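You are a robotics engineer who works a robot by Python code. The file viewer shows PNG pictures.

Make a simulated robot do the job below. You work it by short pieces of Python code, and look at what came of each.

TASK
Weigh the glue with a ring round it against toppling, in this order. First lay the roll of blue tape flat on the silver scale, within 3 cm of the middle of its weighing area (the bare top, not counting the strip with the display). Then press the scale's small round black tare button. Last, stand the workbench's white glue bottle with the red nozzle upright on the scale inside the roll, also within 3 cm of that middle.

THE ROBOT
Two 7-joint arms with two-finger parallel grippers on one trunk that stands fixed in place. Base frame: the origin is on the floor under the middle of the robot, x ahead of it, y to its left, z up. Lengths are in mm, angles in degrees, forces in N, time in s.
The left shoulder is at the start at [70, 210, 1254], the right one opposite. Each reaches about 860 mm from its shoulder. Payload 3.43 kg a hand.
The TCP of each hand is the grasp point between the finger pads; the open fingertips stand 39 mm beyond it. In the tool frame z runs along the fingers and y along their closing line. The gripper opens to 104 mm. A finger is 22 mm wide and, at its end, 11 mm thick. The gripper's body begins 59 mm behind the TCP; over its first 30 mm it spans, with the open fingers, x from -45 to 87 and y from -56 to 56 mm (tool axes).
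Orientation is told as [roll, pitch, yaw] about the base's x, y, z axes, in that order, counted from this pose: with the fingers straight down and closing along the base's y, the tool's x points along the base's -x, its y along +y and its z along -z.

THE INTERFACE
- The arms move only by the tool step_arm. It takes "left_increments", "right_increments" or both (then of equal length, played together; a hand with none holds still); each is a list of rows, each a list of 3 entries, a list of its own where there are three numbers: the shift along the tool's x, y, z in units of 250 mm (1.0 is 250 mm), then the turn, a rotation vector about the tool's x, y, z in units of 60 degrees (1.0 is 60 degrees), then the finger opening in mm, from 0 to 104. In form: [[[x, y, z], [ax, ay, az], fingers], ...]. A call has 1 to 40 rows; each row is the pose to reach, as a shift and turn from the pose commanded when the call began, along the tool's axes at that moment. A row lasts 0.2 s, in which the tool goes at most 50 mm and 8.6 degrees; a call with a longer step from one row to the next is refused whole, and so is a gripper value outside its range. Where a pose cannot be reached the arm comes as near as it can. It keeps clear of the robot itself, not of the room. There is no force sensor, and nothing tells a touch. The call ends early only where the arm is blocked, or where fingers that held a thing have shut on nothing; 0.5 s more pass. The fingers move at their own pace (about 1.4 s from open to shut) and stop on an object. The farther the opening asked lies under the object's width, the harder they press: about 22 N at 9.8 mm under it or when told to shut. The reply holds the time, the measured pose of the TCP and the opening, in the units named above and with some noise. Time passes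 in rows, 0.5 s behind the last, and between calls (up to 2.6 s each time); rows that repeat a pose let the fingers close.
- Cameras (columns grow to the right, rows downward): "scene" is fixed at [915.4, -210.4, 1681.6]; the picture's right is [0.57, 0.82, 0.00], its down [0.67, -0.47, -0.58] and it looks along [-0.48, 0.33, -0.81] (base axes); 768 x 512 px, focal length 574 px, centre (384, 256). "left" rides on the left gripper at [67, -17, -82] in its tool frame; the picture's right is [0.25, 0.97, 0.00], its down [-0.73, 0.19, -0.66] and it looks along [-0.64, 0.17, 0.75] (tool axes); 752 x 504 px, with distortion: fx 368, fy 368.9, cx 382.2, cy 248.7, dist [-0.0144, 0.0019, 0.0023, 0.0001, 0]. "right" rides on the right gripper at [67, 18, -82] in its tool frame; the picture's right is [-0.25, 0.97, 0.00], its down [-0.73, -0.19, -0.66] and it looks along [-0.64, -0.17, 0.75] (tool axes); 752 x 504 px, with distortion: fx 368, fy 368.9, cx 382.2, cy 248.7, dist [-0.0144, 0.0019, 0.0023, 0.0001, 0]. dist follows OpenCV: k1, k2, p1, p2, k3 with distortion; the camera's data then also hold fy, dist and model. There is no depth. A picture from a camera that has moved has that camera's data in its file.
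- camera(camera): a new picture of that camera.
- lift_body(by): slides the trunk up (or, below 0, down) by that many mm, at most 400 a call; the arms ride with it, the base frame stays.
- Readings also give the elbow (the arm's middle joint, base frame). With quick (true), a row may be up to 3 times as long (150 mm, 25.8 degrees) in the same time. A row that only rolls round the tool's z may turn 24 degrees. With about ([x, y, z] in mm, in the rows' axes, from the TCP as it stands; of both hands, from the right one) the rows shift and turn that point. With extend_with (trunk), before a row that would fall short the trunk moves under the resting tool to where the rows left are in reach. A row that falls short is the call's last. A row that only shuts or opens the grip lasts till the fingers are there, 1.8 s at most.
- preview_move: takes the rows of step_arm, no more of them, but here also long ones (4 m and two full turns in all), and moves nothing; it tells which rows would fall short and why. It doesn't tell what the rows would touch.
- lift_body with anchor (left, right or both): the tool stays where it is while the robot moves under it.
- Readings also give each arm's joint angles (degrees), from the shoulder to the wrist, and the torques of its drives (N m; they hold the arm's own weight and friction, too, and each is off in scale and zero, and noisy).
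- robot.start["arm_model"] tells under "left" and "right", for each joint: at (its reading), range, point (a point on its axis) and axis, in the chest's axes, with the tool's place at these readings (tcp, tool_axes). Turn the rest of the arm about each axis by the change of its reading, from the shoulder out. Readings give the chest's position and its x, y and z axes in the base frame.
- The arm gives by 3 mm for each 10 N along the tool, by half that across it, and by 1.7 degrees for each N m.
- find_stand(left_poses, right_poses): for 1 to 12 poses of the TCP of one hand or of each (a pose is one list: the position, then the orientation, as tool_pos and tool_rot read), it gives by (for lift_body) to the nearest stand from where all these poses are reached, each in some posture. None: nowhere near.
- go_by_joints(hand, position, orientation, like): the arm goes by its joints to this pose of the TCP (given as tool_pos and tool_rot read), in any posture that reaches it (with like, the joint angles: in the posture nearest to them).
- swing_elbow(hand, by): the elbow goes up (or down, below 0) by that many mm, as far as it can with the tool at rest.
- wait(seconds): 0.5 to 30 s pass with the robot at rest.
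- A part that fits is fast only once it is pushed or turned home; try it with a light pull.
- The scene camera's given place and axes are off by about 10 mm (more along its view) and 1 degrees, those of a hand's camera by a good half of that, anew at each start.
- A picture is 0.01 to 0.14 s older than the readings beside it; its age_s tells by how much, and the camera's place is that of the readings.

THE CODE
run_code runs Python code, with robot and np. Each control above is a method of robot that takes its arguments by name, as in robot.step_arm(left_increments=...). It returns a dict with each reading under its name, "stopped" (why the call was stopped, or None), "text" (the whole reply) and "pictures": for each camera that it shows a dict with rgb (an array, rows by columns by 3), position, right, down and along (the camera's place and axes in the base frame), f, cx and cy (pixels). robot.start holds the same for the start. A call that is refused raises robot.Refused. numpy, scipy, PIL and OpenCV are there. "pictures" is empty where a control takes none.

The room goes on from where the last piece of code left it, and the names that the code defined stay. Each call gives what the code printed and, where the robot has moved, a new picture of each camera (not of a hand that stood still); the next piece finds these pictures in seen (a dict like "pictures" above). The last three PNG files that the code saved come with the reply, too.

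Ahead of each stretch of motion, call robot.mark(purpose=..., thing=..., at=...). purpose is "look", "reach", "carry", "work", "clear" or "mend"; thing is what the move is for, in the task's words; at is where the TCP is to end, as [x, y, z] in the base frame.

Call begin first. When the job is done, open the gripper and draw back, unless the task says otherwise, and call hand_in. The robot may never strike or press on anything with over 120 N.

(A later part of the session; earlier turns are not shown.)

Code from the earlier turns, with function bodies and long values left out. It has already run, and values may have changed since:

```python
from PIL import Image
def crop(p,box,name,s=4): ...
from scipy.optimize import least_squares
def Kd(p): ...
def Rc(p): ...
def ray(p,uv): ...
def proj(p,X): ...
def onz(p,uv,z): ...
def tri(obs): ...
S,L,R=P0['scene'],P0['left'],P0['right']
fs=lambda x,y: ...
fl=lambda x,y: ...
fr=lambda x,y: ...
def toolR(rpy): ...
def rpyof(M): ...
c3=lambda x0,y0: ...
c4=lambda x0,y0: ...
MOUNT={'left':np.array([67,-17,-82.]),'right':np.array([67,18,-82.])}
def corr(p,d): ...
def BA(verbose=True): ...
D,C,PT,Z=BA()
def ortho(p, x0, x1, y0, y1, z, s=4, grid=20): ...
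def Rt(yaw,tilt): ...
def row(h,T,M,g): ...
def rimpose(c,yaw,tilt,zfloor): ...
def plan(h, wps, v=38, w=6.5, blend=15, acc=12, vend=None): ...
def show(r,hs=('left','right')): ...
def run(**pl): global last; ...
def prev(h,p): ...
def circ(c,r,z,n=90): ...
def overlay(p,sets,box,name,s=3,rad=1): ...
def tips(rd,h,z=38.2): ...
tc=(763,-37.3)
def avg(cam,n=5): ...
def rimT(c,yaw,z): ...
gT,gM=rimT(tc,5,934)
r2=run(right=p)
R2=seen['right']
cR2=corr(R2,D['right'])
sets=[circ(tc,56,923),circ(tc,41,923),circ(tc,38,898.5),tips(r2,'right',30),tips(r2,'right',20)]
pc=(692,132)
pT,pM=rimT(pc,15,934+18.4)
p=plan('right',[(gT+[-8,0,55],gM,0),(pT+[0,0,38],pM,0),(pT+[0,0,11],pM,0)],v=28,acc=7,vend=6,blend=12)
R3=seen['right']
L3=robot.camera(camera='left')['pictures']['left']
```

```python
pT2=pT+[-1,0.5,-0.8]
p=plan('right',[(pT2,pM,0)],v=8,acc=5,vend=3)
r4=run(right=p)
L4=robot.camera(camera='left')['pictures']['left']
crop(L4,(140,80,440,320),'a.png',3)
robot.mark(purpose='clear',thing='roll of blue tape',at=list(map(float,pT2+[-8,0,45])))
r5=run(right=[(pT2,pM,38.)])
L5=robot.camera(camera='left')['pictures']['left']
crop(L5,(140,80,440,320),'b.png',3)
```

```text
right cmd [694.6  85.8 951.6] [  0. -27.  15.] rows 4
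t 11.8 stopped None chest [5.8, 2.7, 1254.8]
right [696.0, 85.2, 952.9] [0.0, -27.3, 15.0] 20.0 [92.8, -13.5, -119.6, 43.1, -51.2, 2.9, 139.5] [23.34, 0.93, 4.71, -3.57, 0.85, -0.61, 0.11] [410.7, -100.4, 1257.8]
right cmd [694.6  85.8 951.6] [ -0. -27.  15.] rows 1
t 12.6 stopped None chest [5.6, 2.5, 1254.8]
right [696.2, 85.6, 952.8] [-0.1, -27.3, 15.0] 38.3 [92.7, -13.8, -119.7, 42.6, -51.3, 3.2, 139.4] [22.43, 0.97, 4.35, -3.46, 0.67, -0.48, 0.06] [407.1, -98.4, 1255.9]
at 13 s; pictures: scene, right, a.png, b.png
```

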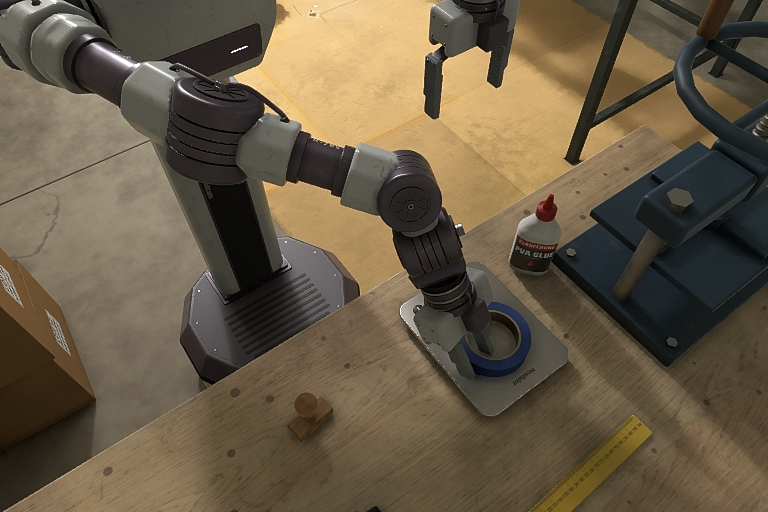

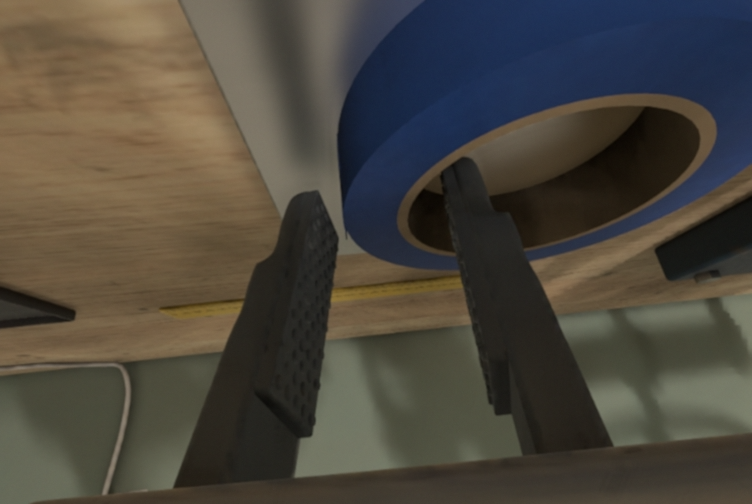

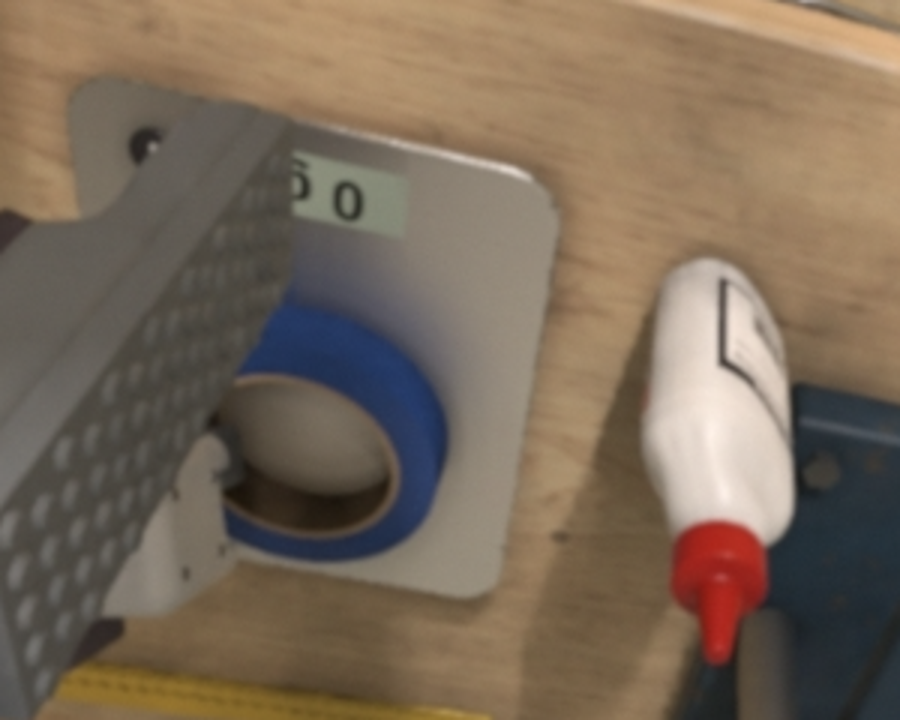

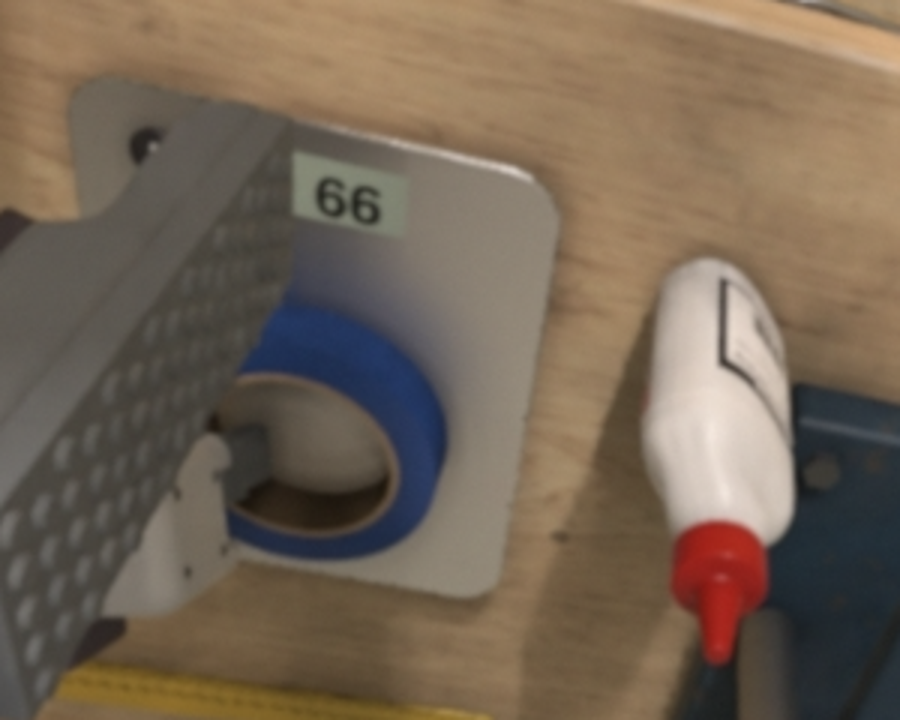

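```python
B=PT['button'];bM=Rt(15,27);f15=np.array([np.cos(np.radians(15)),np.sin(np.radians(15)),0])
hT=np.array([B[0]-1,B[1],955.])+3.4*f15
p=plan('right',[(pT2+[-8,-2,42],pM,38),(hT+[18,2,32],bM,0),(hT,bM,0)],v=26,acc=10,vend=7,blend=9)
print(len(p),prev('right',p+[(hT-[0,0,28],bM,0)]));print(np.array([np.r_[q[0],q[2]] for q in p]))
robot.mark(purpose='reach',thing="scale's tare button",at=list(map(float,hT)))
r6=run(right=p)
R6,S6=seen['right'],seen['scene'];cR6=corr(R6,D['right'])
L6=robot.camera(camera='left')['pictures']['left']
sets=[circ(pc,56,941.3),circ(pc,41,941.3),circ(B,9,917.6,24),tips(r6,'right',20),tips(r6,'right',10)]
overlay(cR6,sets,(260,0,752,400),'a.png',3,2)
```

```text
10 every row is in reach
[[693.6  85.6 956.6  38. ]
 [691.1  85.  969.9  38. ]
 [685.1  83.9 988.5  36.9]
 [665.3  82.7 991.9  28.2]
 [641.6  81.4 990.   17.2]
 [618.   80.  987.9   6.3]
 [601.1  78.9 979.3   0.4]
 [593.1  78.  966.6   0. ]
 [588.4  77.5 958.2   0. ]
 [586.5  77.3 955.    0. ]]
right cmd [586.5  77.3 955. ] [ -0. -27.  15.] rows 10
t 15.7 stopped None chest [5.3, 1.1, 1256.1]
right [587.4, 77.5, 957.1] [0.1, -27.2, 15.0] 0.0 [96.5, -2.9, -112.1, 82.4, -59.5, -16.6, 160.3] [20.08, 0.42, 7.0, -2.25, 0.32, -0.52, 0.04] [421.6, -162.1, 1284.7]
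at 16 s; pictures: scene, right, a.png
```

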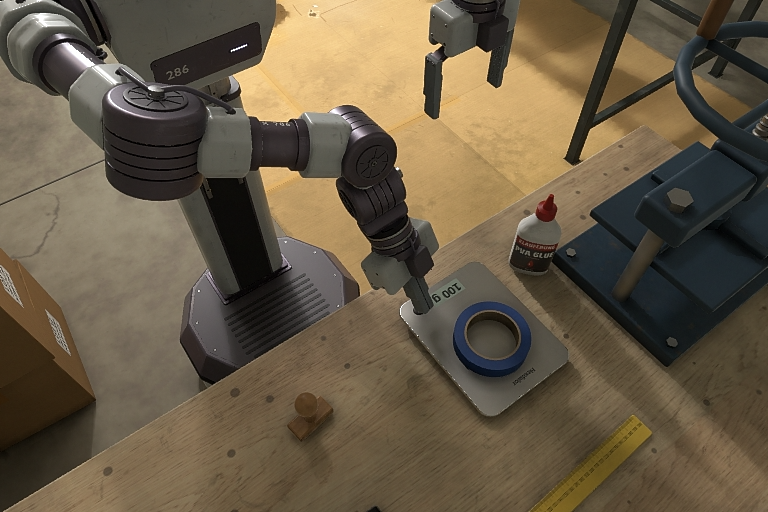

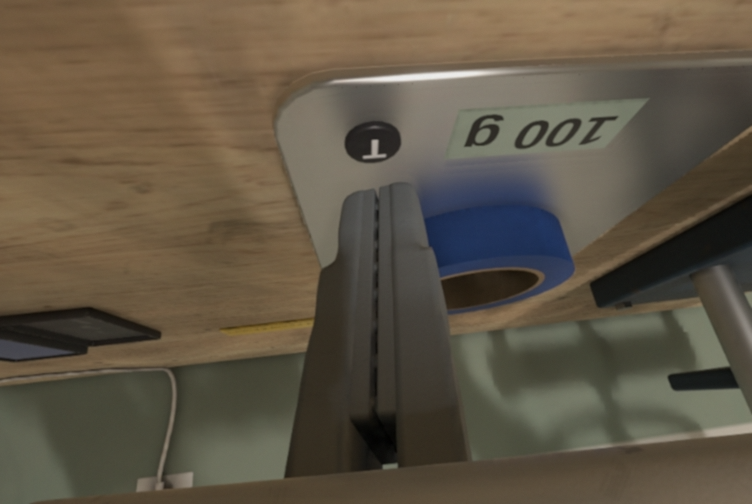

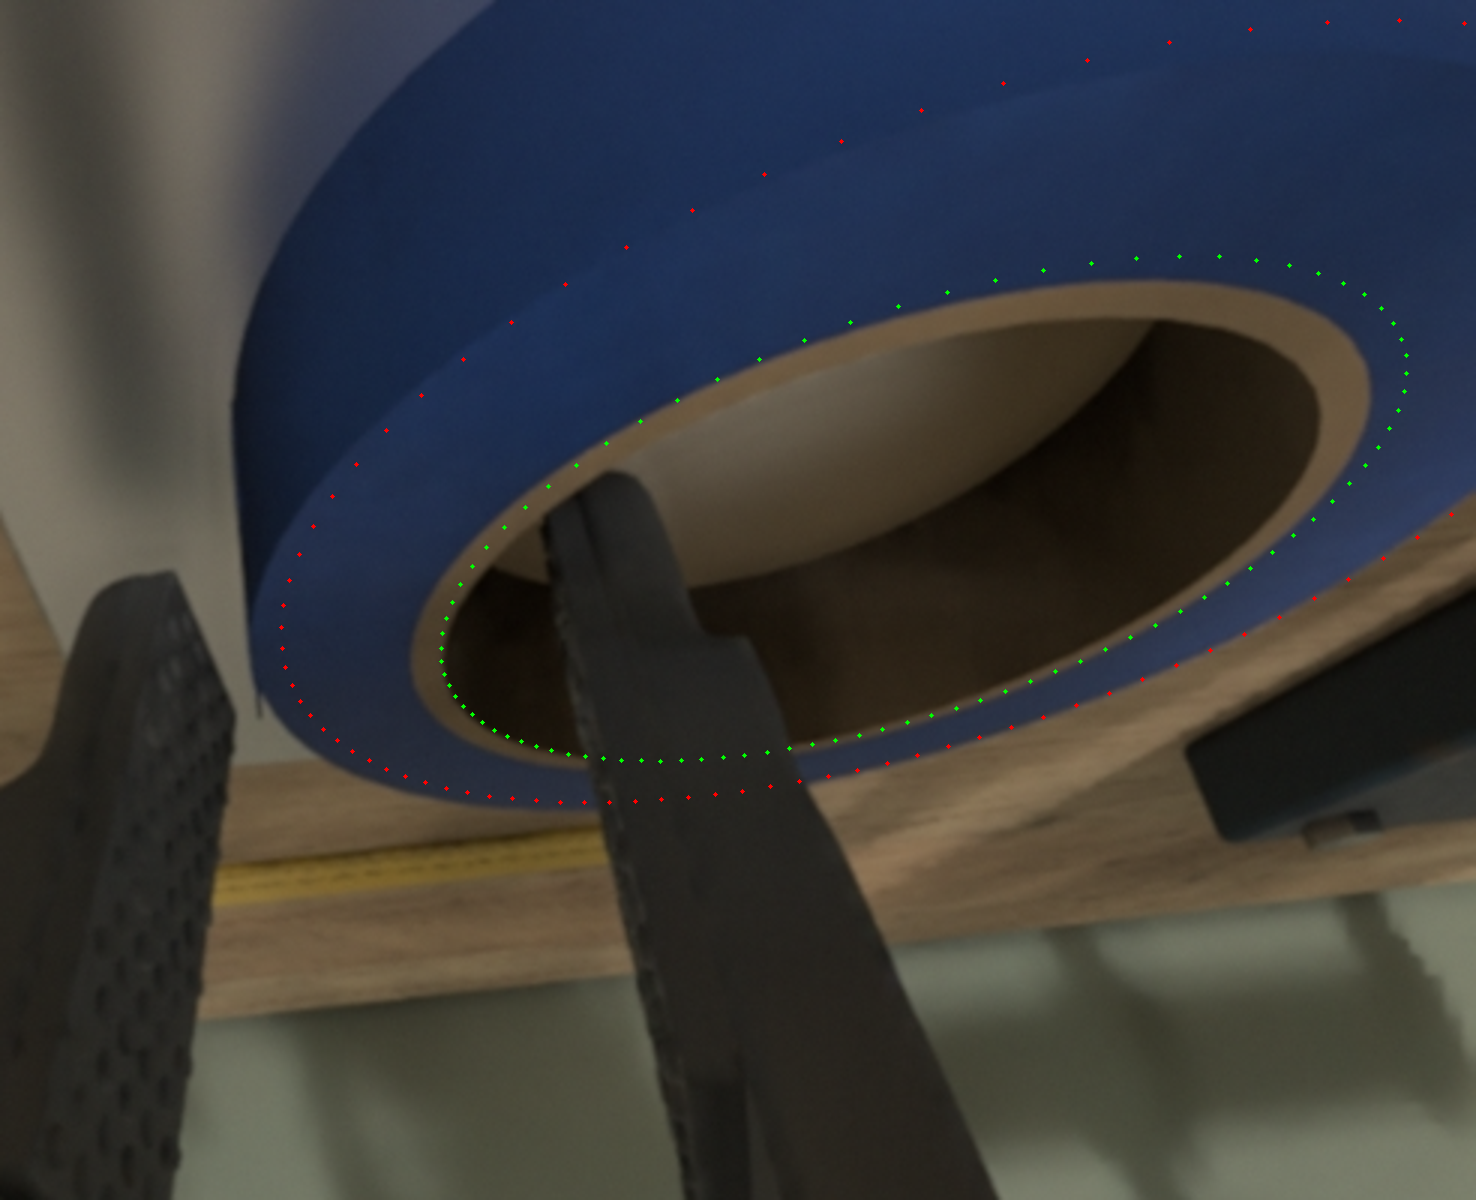

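```python
R5=R6
R6,S6=seen['right'],seen['scene'];cR6=corr(R6,D['right'])
sets=[circ(pc,56,941.3),circ(pc,41,941.3),circ(B,9,917.6,24),tips(r6,'right',20),tips(r6,'right',10),np.array([PT['d1'],PT['d2']])]
overlay(cR6,sets,(260,40,680,340),'a.png',3,2)
overlay(C['S'],sets,(390,250,580,420),'b.png',7,1)
crop(R6,(320,100,440,220),'c.png',8)
```

```text
at 16 s; pictures: a.png, b.png, c.png
```

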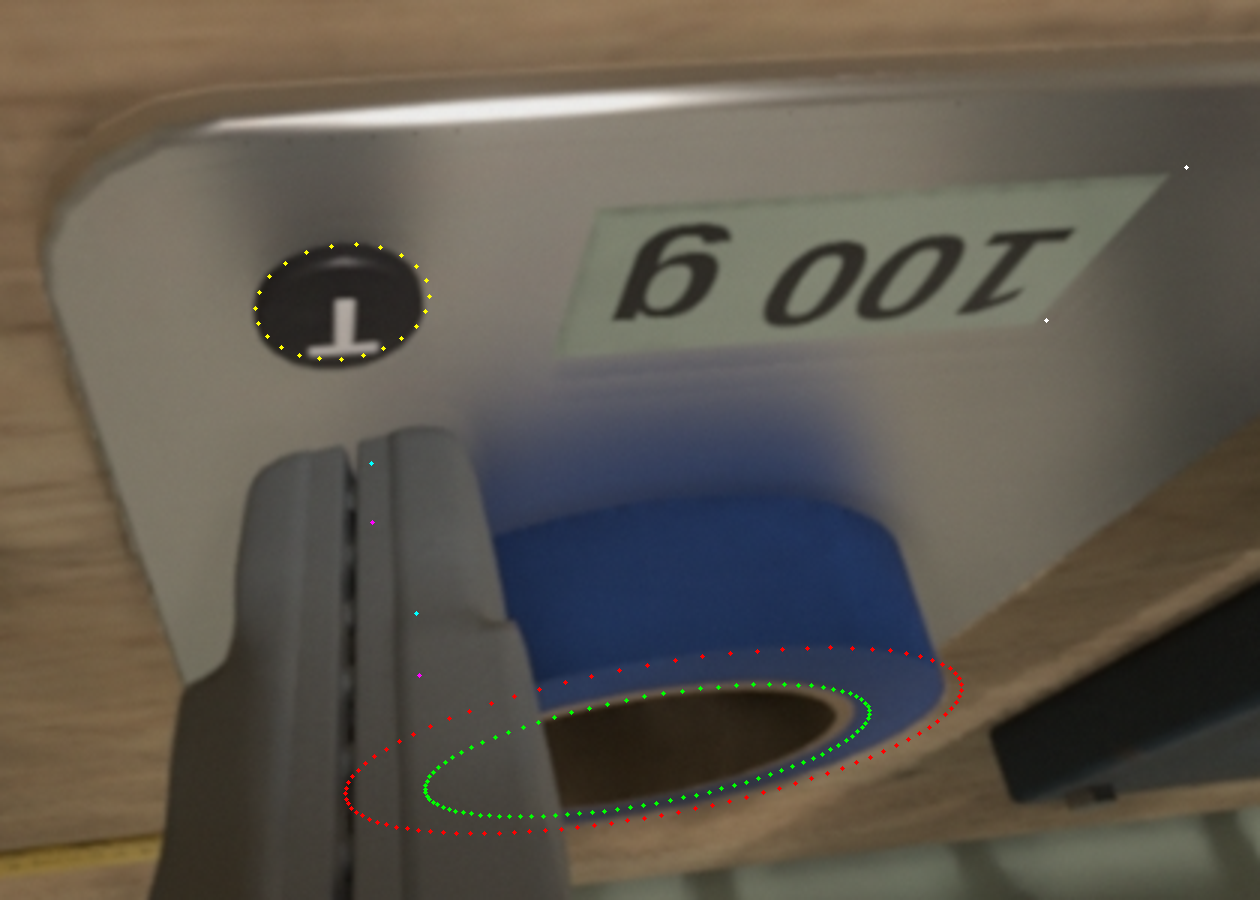

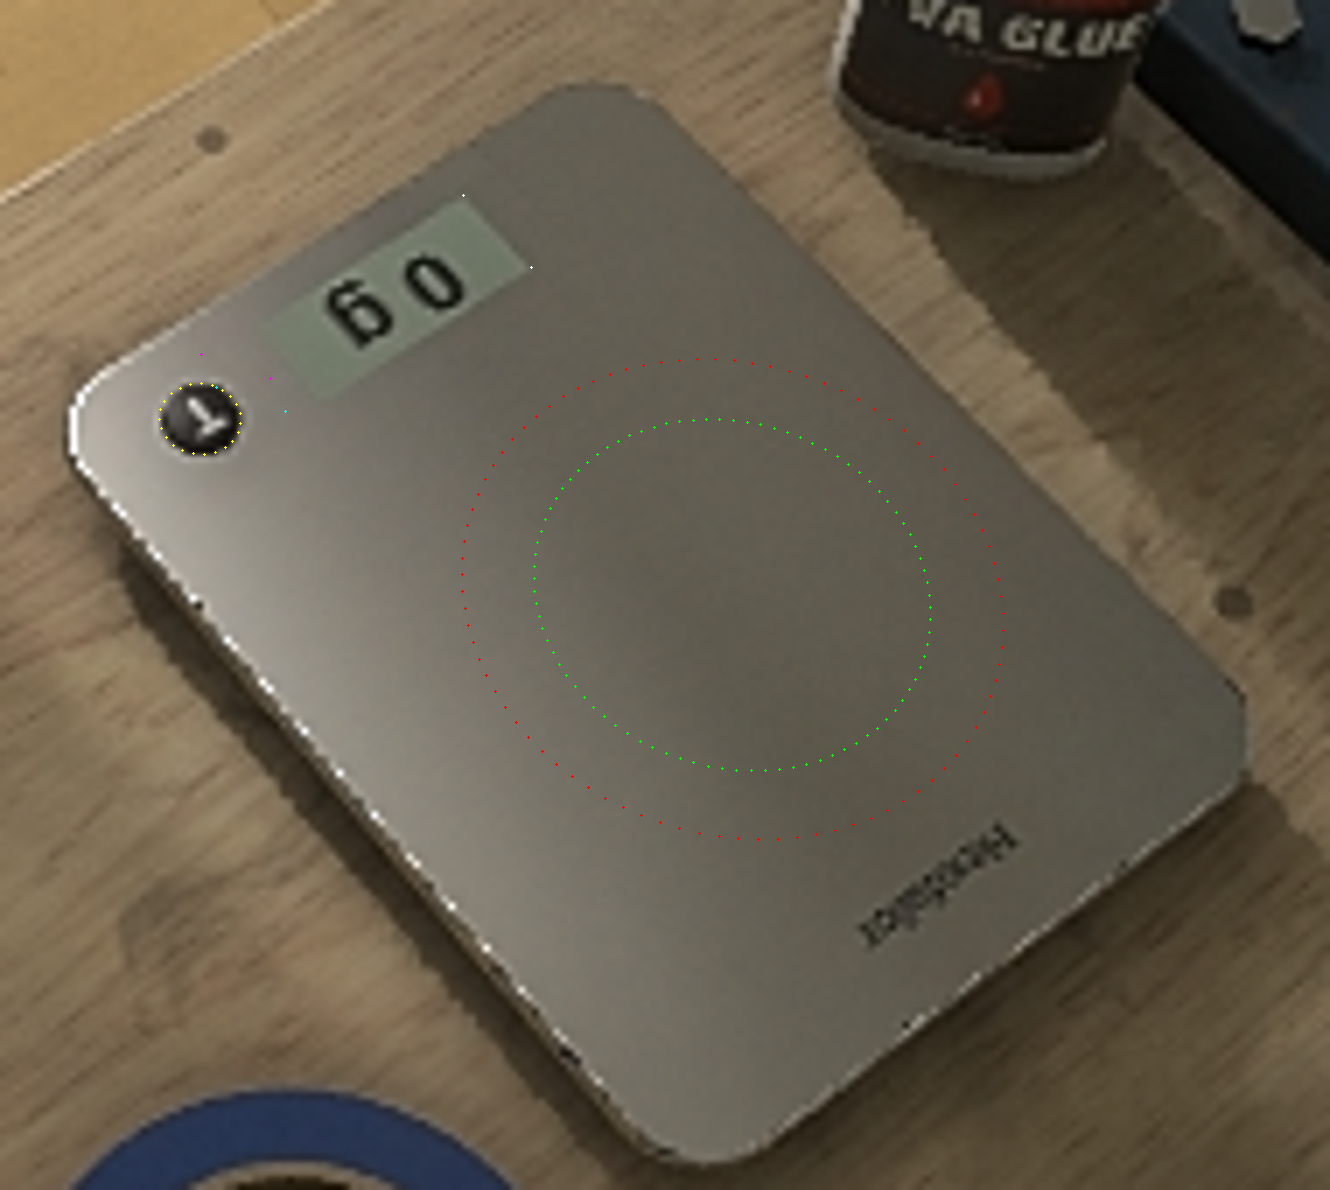

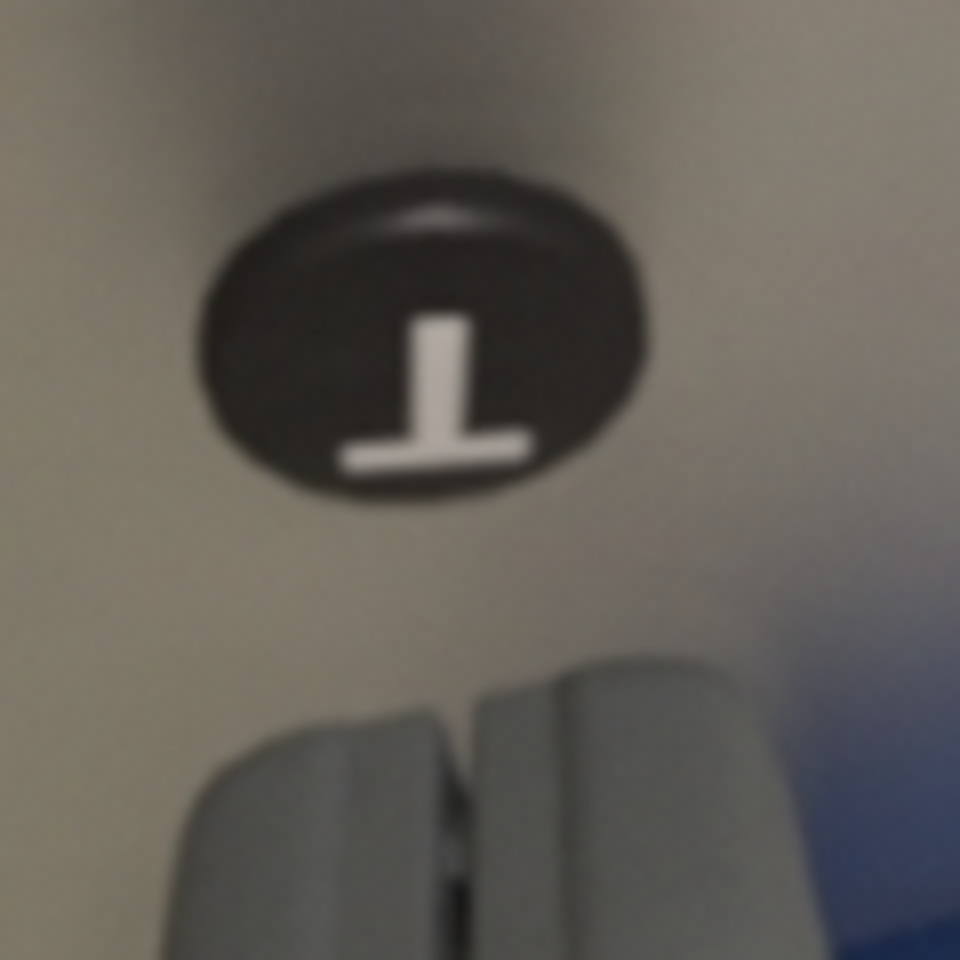

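```python
cS6=corr(S6,D['scene'])
c8=lambda x,y:(320+x/8-.5,100+y/8-.5)
M6=toolR(r6['right_tool_rot']);T6=R6['position']-M6@MOUNT['right']
o,v=ray(cR6,c8(455,702));ot=M6.T@(o-T6);vt=M6.T@v;tt=ot+vt*(10.1-ot[0])/vt[0]
tipW=T6+M6@tt
print(T6,'tip in tool',tt,'world',tipW)
for z in (917,918,919,920):print(z,onz(cR6,c8(438,385),z),onz(cR6,c8(424,338),z))
overlay(cS6,[circ(pc,56,941.3),circ(pc,41,941.3),np.array([T6+M6@(tt+[a,b,0]) for a in (0,-20.2) for b in (-8,0,8)])],(390,250,560,400),'b.png',7,2)
```

```text
[586.7  76.3 955.1] tip in tool [10.1 -0.7 20.4] world [587.2  75.7 932.3]
917 [588.   76.7 917. ] [585.1  76.1 917. ]
918 [586.7  76.6 918. ] [583.8  76.  918. ]
919 [585.5  76.5 919. ] [582.6  75.9 919. ]
920 [584.2  76.3 920. ] [581.4  75.8 920. ]
at 16 s; pictures: b.png
```

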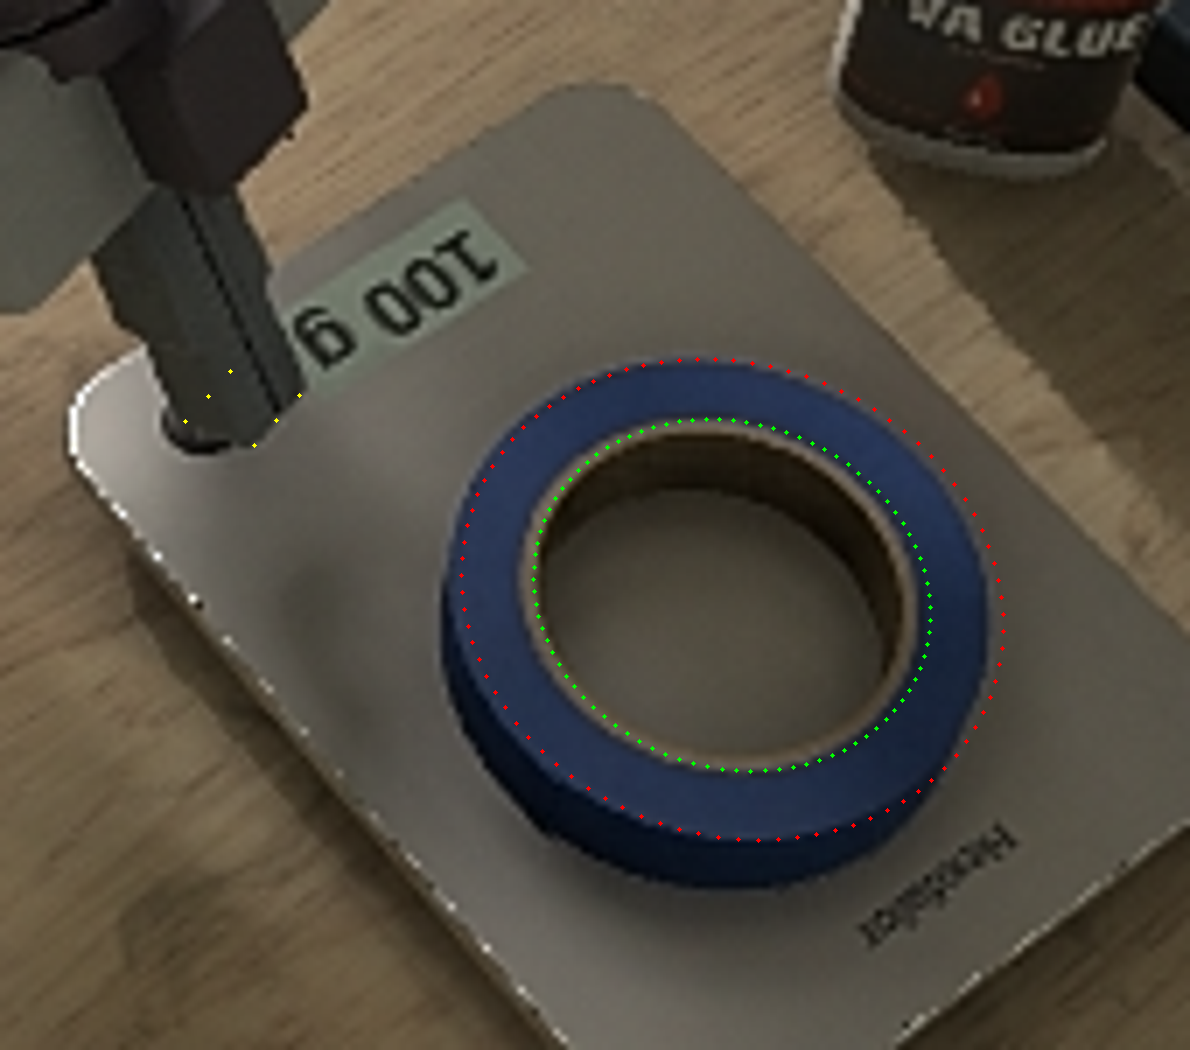

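```python
prT=hT+[-3.3,0.4,-17]
robot.mark(purpose='work',thing="scale's tare button",at=list(map(float,prT)))
p=plan('right',[(hT+[-3.3,0.4,-10],bM,0),(prT,bM,0)],v=7,acc=5,vend=2.5,blend=2)
r7=run(right=p)
R7=r7['pictures']['right'] if 'right' in r7['pictures'] else robot.camera(camera='right')['pictures']['right']
crop(R7,(260,60,720,320),'a.png',3)
```

```text
right cmd [583.2  77.7 938. ] [ -0. -27.  15.] rows 5
t 16.8 stopped None chest [4.9, 1.2, 1256.2]
right [581.8, 77.4, 941.8] [0.0, -27.4, 14.9] 0.0 [94.7, -3.0, -112.7, 82.1, -58.6, -18.3, 160.0] [18.9, 1.37, 5.73, -1.35, -0.06, -0.26, 0.04] [419.0, -165.5, 1273.2]
at 17 s; pictures: scene, right, a.png
```

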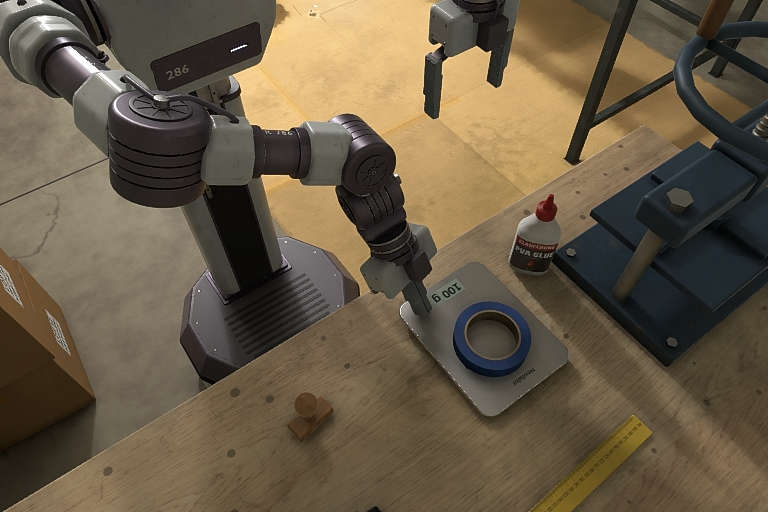

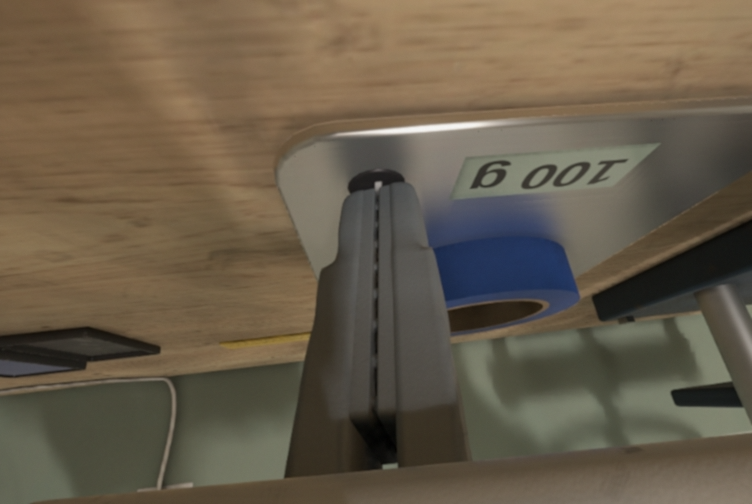

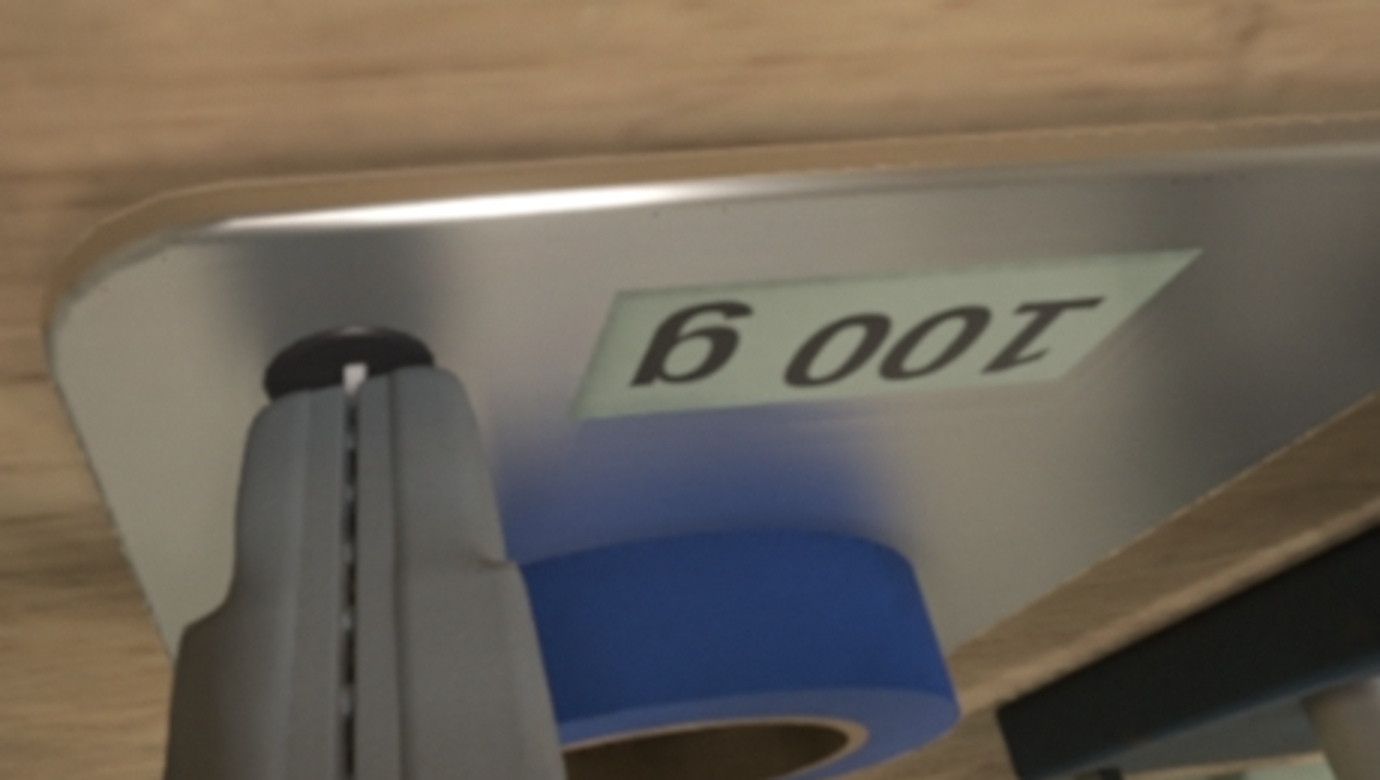

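```python
R7b,_,_=avg('right',4)
a=Image.fromarray(R6['rgb']).crop((335,110,415,175)).resize((800,650),Image.BICUBIC)
b=Image.fromarray(R7b['rgb']).crop((335,150,415,215)).resize((800,650),Image.BICUBIC)
Image.fromarray((255*(np.hstack([np.array(a),np.array(b)])/255.)**.6).astype('u1')).save('a.png')
crop(R7b,(260,60,720,320),'b.png',2)
print(R7b['position']-R6['position'])
```

```text
[ -3.2   0.7 -13.9]
at 17 s; pictures: a.png, b.png
```

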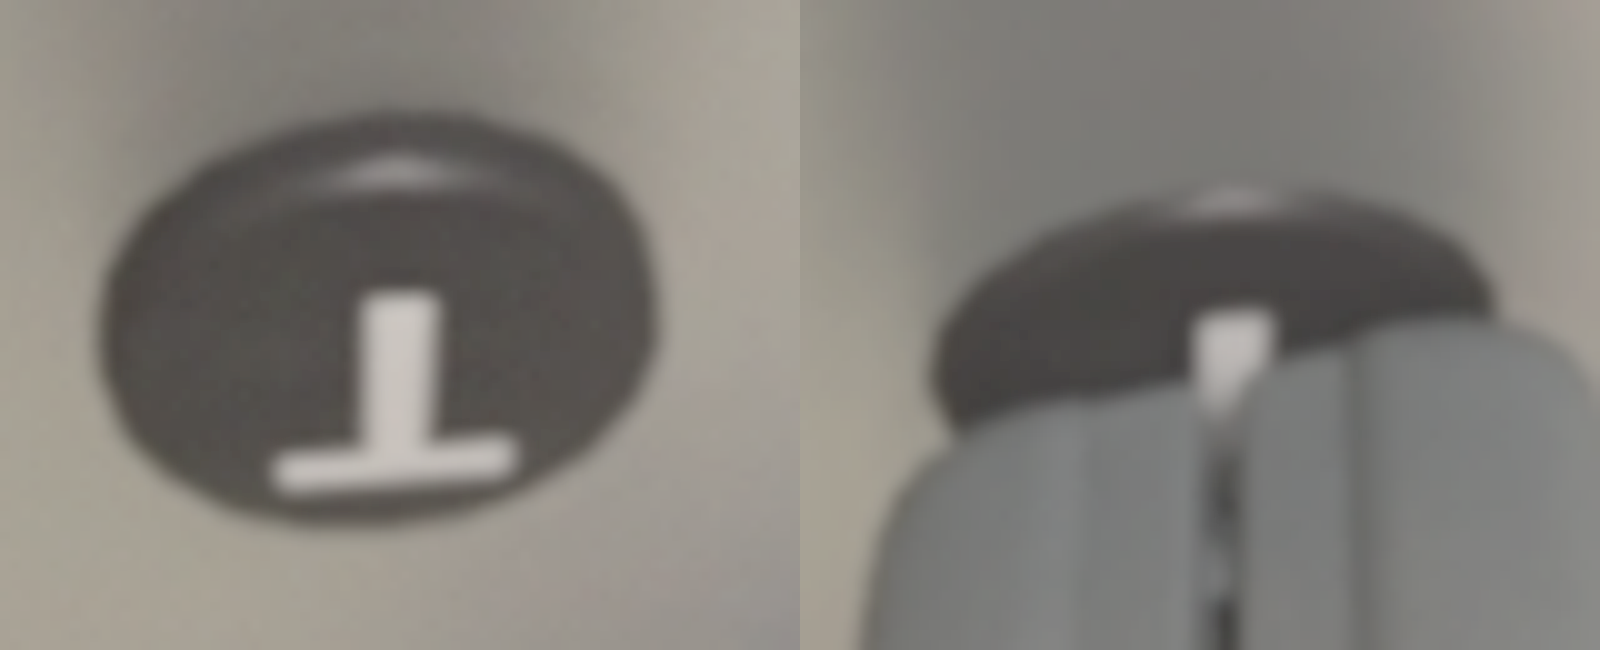

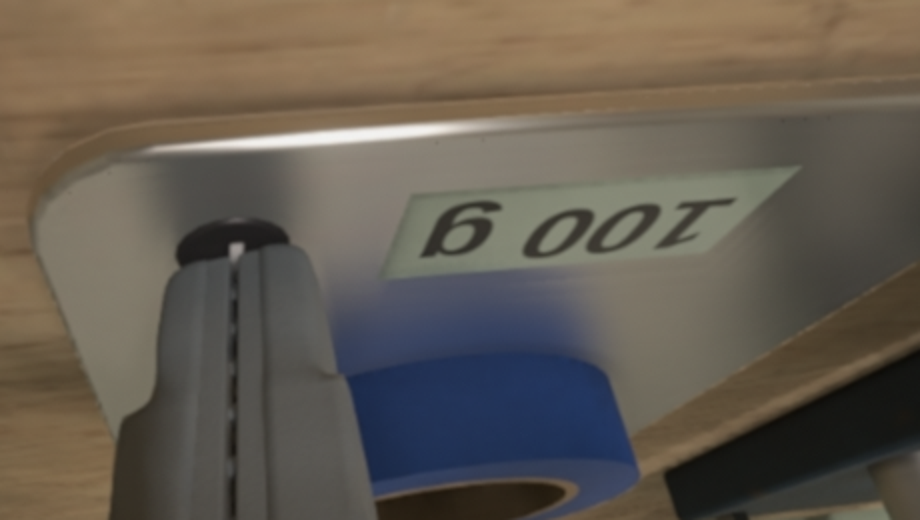

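```python
upT=prT+[-3,-2,32]
robot.mark(purpose='clear',thing="scale's tare button",at=list(map(float,upT)))
r8=run(right=plan('right',[(upT,bM,0)],v=15,acc=8))
```

```text
right cmd [580.2  75.7 970. ] [ -0. -27.  15.] rows 4
t 18.0 stopped None chest [5.5, 2.3, 1255.0]
right [581.2, 75.9, 971.9] [0.0, -27.2, 14.8] 0.0 [99.0, -2.4, -111.6, 85.2, -60.7, -15.6, 162.7] [20.53, 1.84, 6.78, -2.45, 0.3, -0.51, 0.0] [420.2, -163.9, 1297.9]
at 18 s; pictures: scene, right
```

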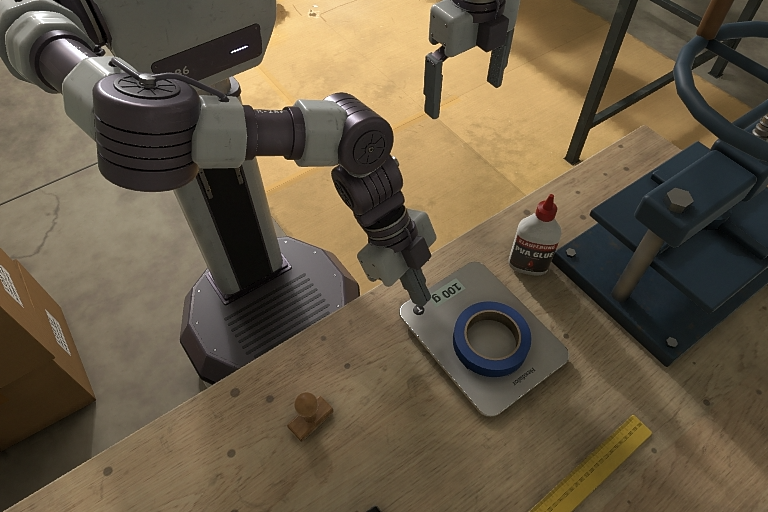

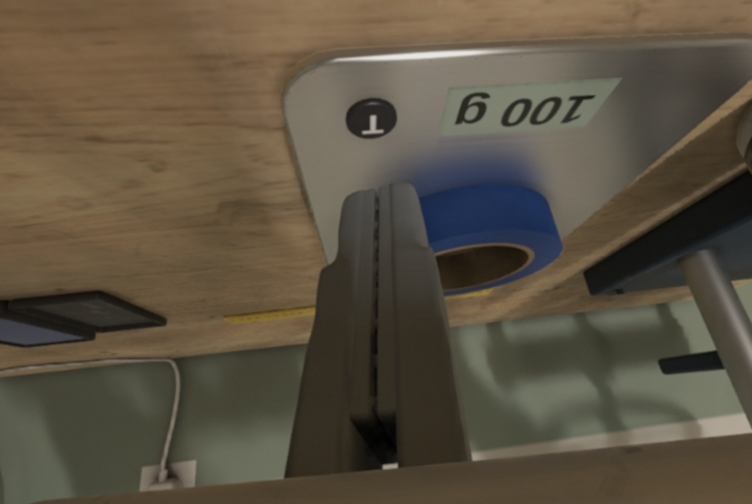

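```python
R8=seen['right']
w=robot.wait(seconds=1.0);show(w,['right'])
R8b=robot.camera(camera='right')['pictures']['right']
crop(R8b,(260,20,720,320),'b.png',2)
```

```text
t 19.0 stopped None chest [5.5, 2.2, 1255.0]
right [581.2, 75.9, 971.8] [-0.1, -27.3, 14.9] 0.0 [99.0, -2.5, -111.6, 85.2, -60.7, -15.6, 162.7] [20.18, 0.93, 6.88, -2.27, 0.27, -0.57, 0.05] [423.6, -167.3, 1298.5]
at 19 s; pictures: scene, b.png
```

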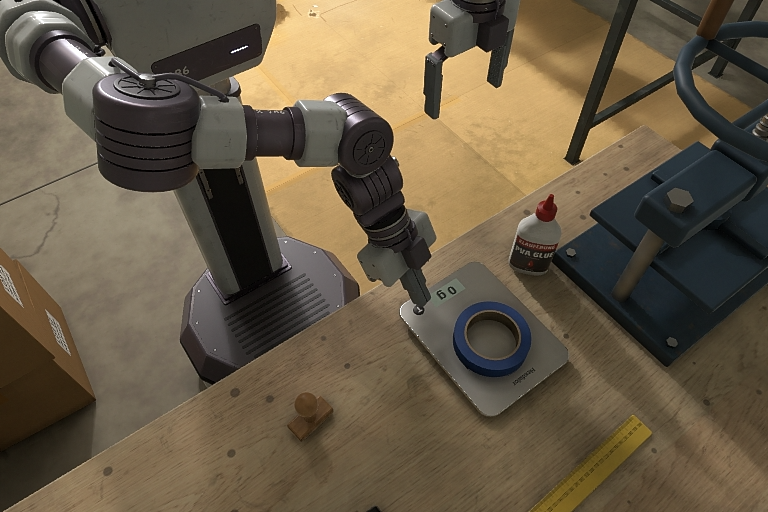

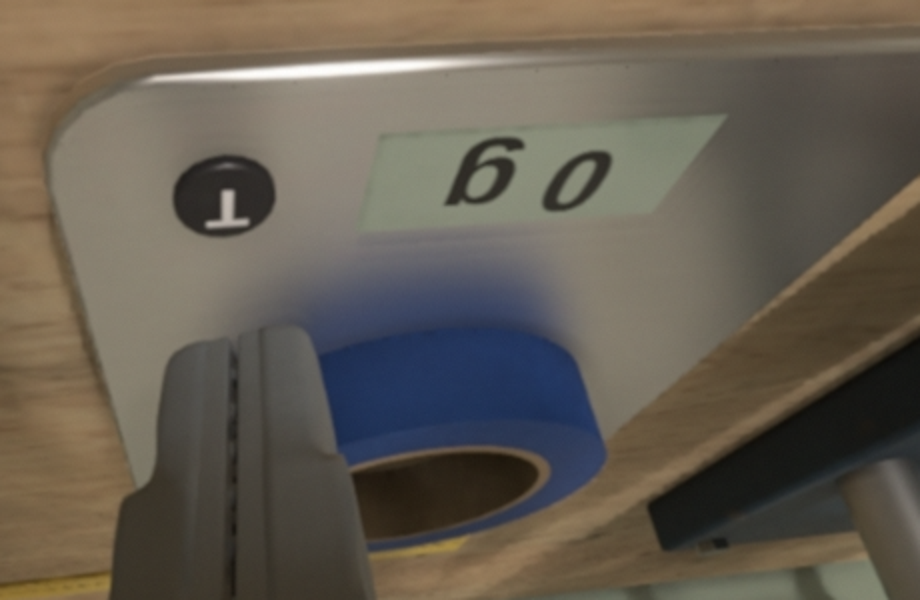

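```python
S9,_,_=avg('scene',6);L9,_,_=avg('left',6)
crop(S9,(495,185,580,285),'a.png',12)
crop(L9,(335,155,425,310),'b.png',8)
cS9=corr(S9,D['scene']);cL9=corr(L9,D['left'])
Image.fromarray(np.hstack([ortho(cS9,620,760,60,200,941.3),ortho(cL9,620,760,60,200,941.3)])).save('c.png')
print(L9['position'],L['position'])
```

```text
[ 385.   228.8 1281.8] [ 385.5  228.1 1280.7]
at 19 s; pictures: a.png, b.png, c.png
```

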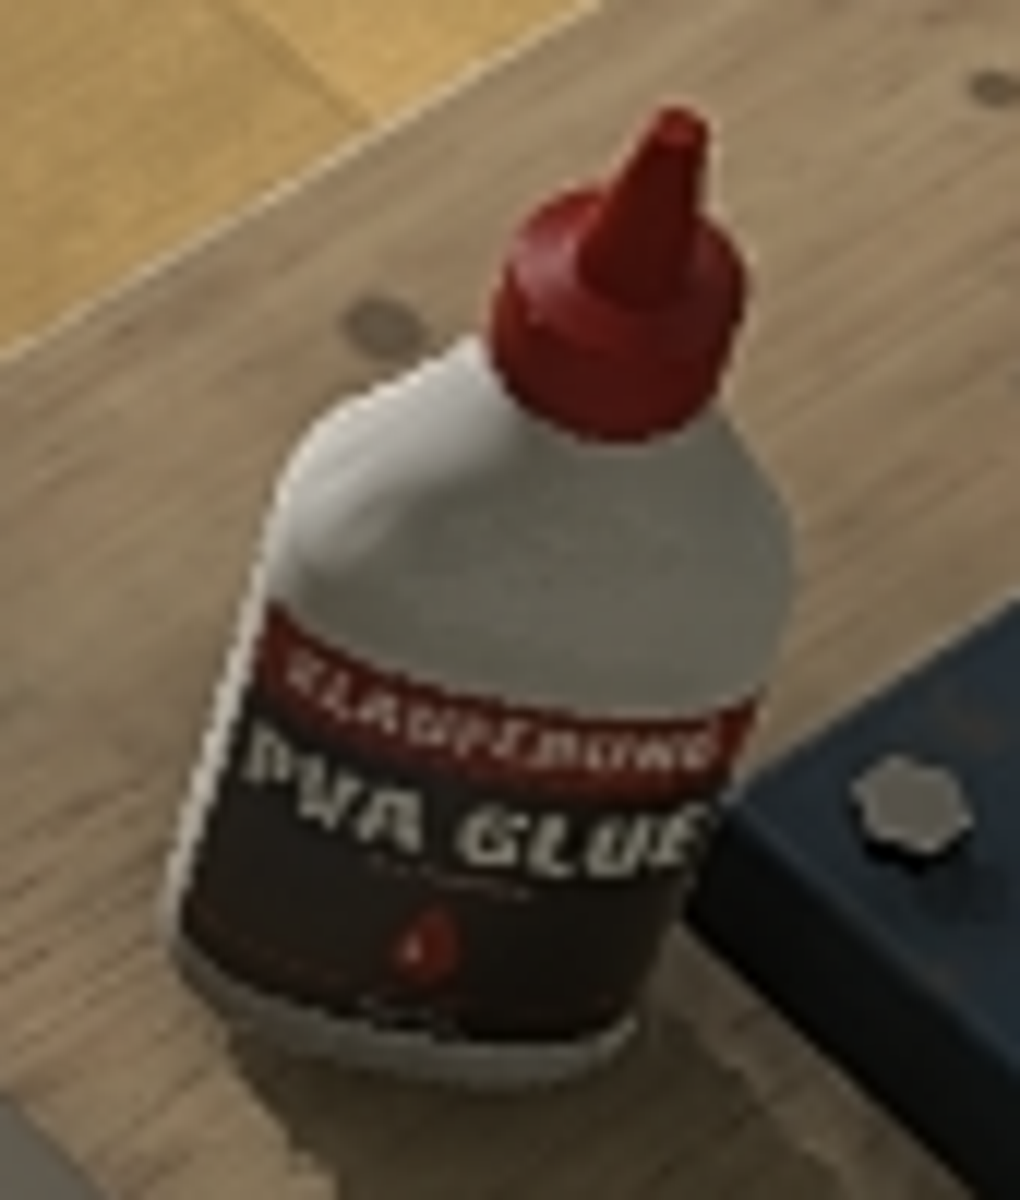

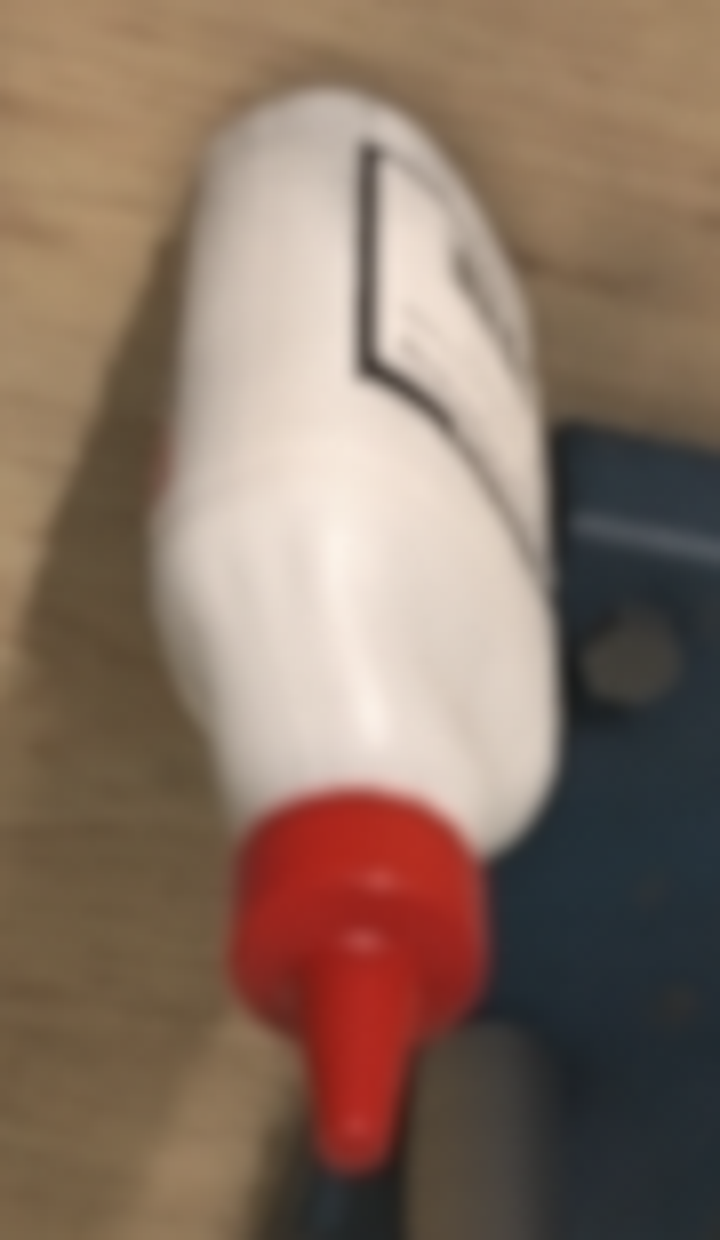

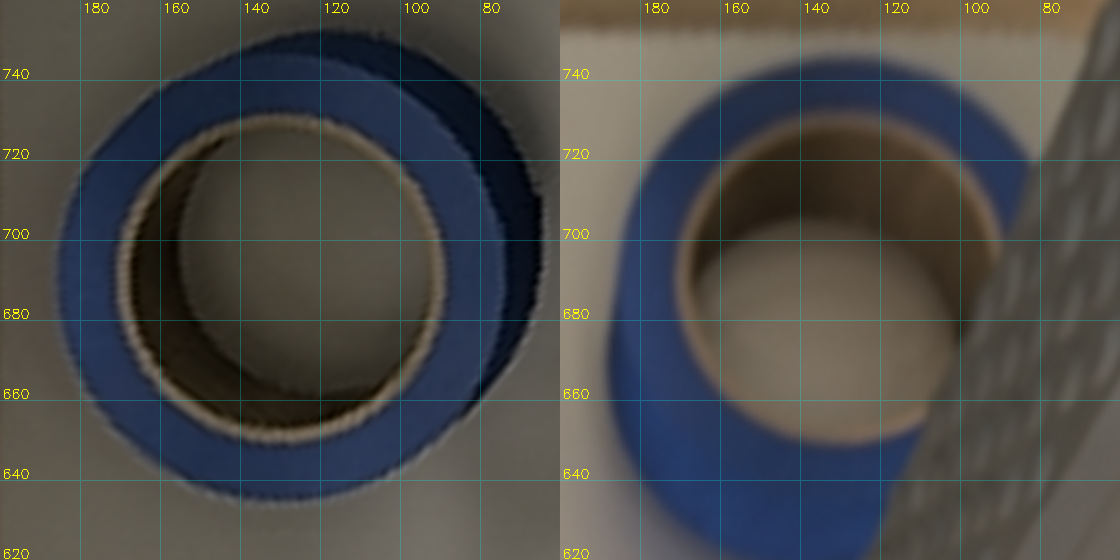

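```python
ca=lambda x,y:(495+x/12-.5,185+y/12-.5); cb=lambda x,y:(335+x/8-.5,155+y/8-.5)
topS=[(275,600),(340,655),(440,692),(560,715),(660,720),(720,710),(758,695)]
botS=[(180,930),(230,980),(330,1015),(450,1040),(550,1043),(600,1033),(632,1012)]
silS=[(166,900),(216,720),(265,550),(783,620),(648,980)]
topL=[(362,375),(450,436),(500,503),(546,590)];botL=[(365,143),(440,195)]
silL=[(187,250),(168,420),(545,420),(558,680)]
def ell(q,z,n=180,e=2):
    t=np.linspace(0,2*np.pi,n,endpoint=False);c,s=np.cos(np.radians(q[4])),np.sin(np.radians(q[4]))
    x=q[2]*np.sign(np.cos(t))*np.abs(np.cos(t))**(2/e);y=q[3]*np.sign(np.sin(t))*np.abs(np.sin(t))**(2/e)
    return np.stack([q[0]+c*x-s*y,q[1]+s*x+c*y,np.full(n,z)],1)
def resb(q,e):
    c,s=np.cos(np.radians(q[4])),np.sin(np.radians(q[4]));r=[]
    for cam,f,pts,z in ((cS9,ca,topS,q[5]),(cS9,ca,botS,q[6]),(cL9,cb,topL,q[5]),(cL9,cb,botL,q[6])):
        for u in pts:
            X=onz(cam,f(*u),z)[:2]-q[:2];x=c*X[0]+s*X[1];y=-s*X[0]+c*X[1]
            k=(abs(x/q[2])**e+abs(y/q[3])**e)**(1/e);r.append((k-1)/k*np.hypot(x,y))
    E=ell(q,0,720,e)[:,:2]
    for cam,f,pts in ((cS9,ca,silS),(cL9,cb,silL)):
        for u in pts:
            o,v=ray(cam,f(*u));n=np.array([-v[1],v[0]]);n/=np.linalg.norm(n);d=(E-o[:2])@n
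            r.append(d.max() if abs(d.max())<abs(d.min()) else d.min())
    r+=list((q[:2]-tipB[:2])*1.)
    return np.array(r)
tipB,e_=tri([(cS9,ca(682,127)),(cL9,cb(353,1148))]);print(tipB,e_)
for e in (2,2.3,2.6,3):
    s=least_squares(resb,[614,285,34,20,40,985,910],args=(e,));print(e,s.x,s.cost)
    if e==2.3:qb=s.x
sets=[ell(qb,qb[5],60,2.3),ell(qb,qb[6],60,2.3),ell(qb,1000,60,2.3),circ(tipB,14,1032,30),circ(tipB,14,1046,30)]
overlay(cS9,sets,(495,185,580,285),'a.png',10,2);overlay(cL9,sets,(335,155,425,310),'b.png',7,2)
```

```text
[ 614.3  284.9 1072.9] [array([ 0.2, -0.1]), array([-0.2, -0.2])]
2 [613.4 285.9  33.9  22.2  41.2 981.  909.6] 49.7787288509016
2.3 [613.3 285.9  33.2  21.7  40.9 981.6 910.1] 41.191347982736275
2.6 [613.2 285.8  32.7  21.3  40.7 981.8 910.4] 37.99852261556323
3 [613.2 285.8  32.1  20.9  40.5 982.  910.6] 37.95614741367577
at 19 s; pictures: a.png, b.png
```

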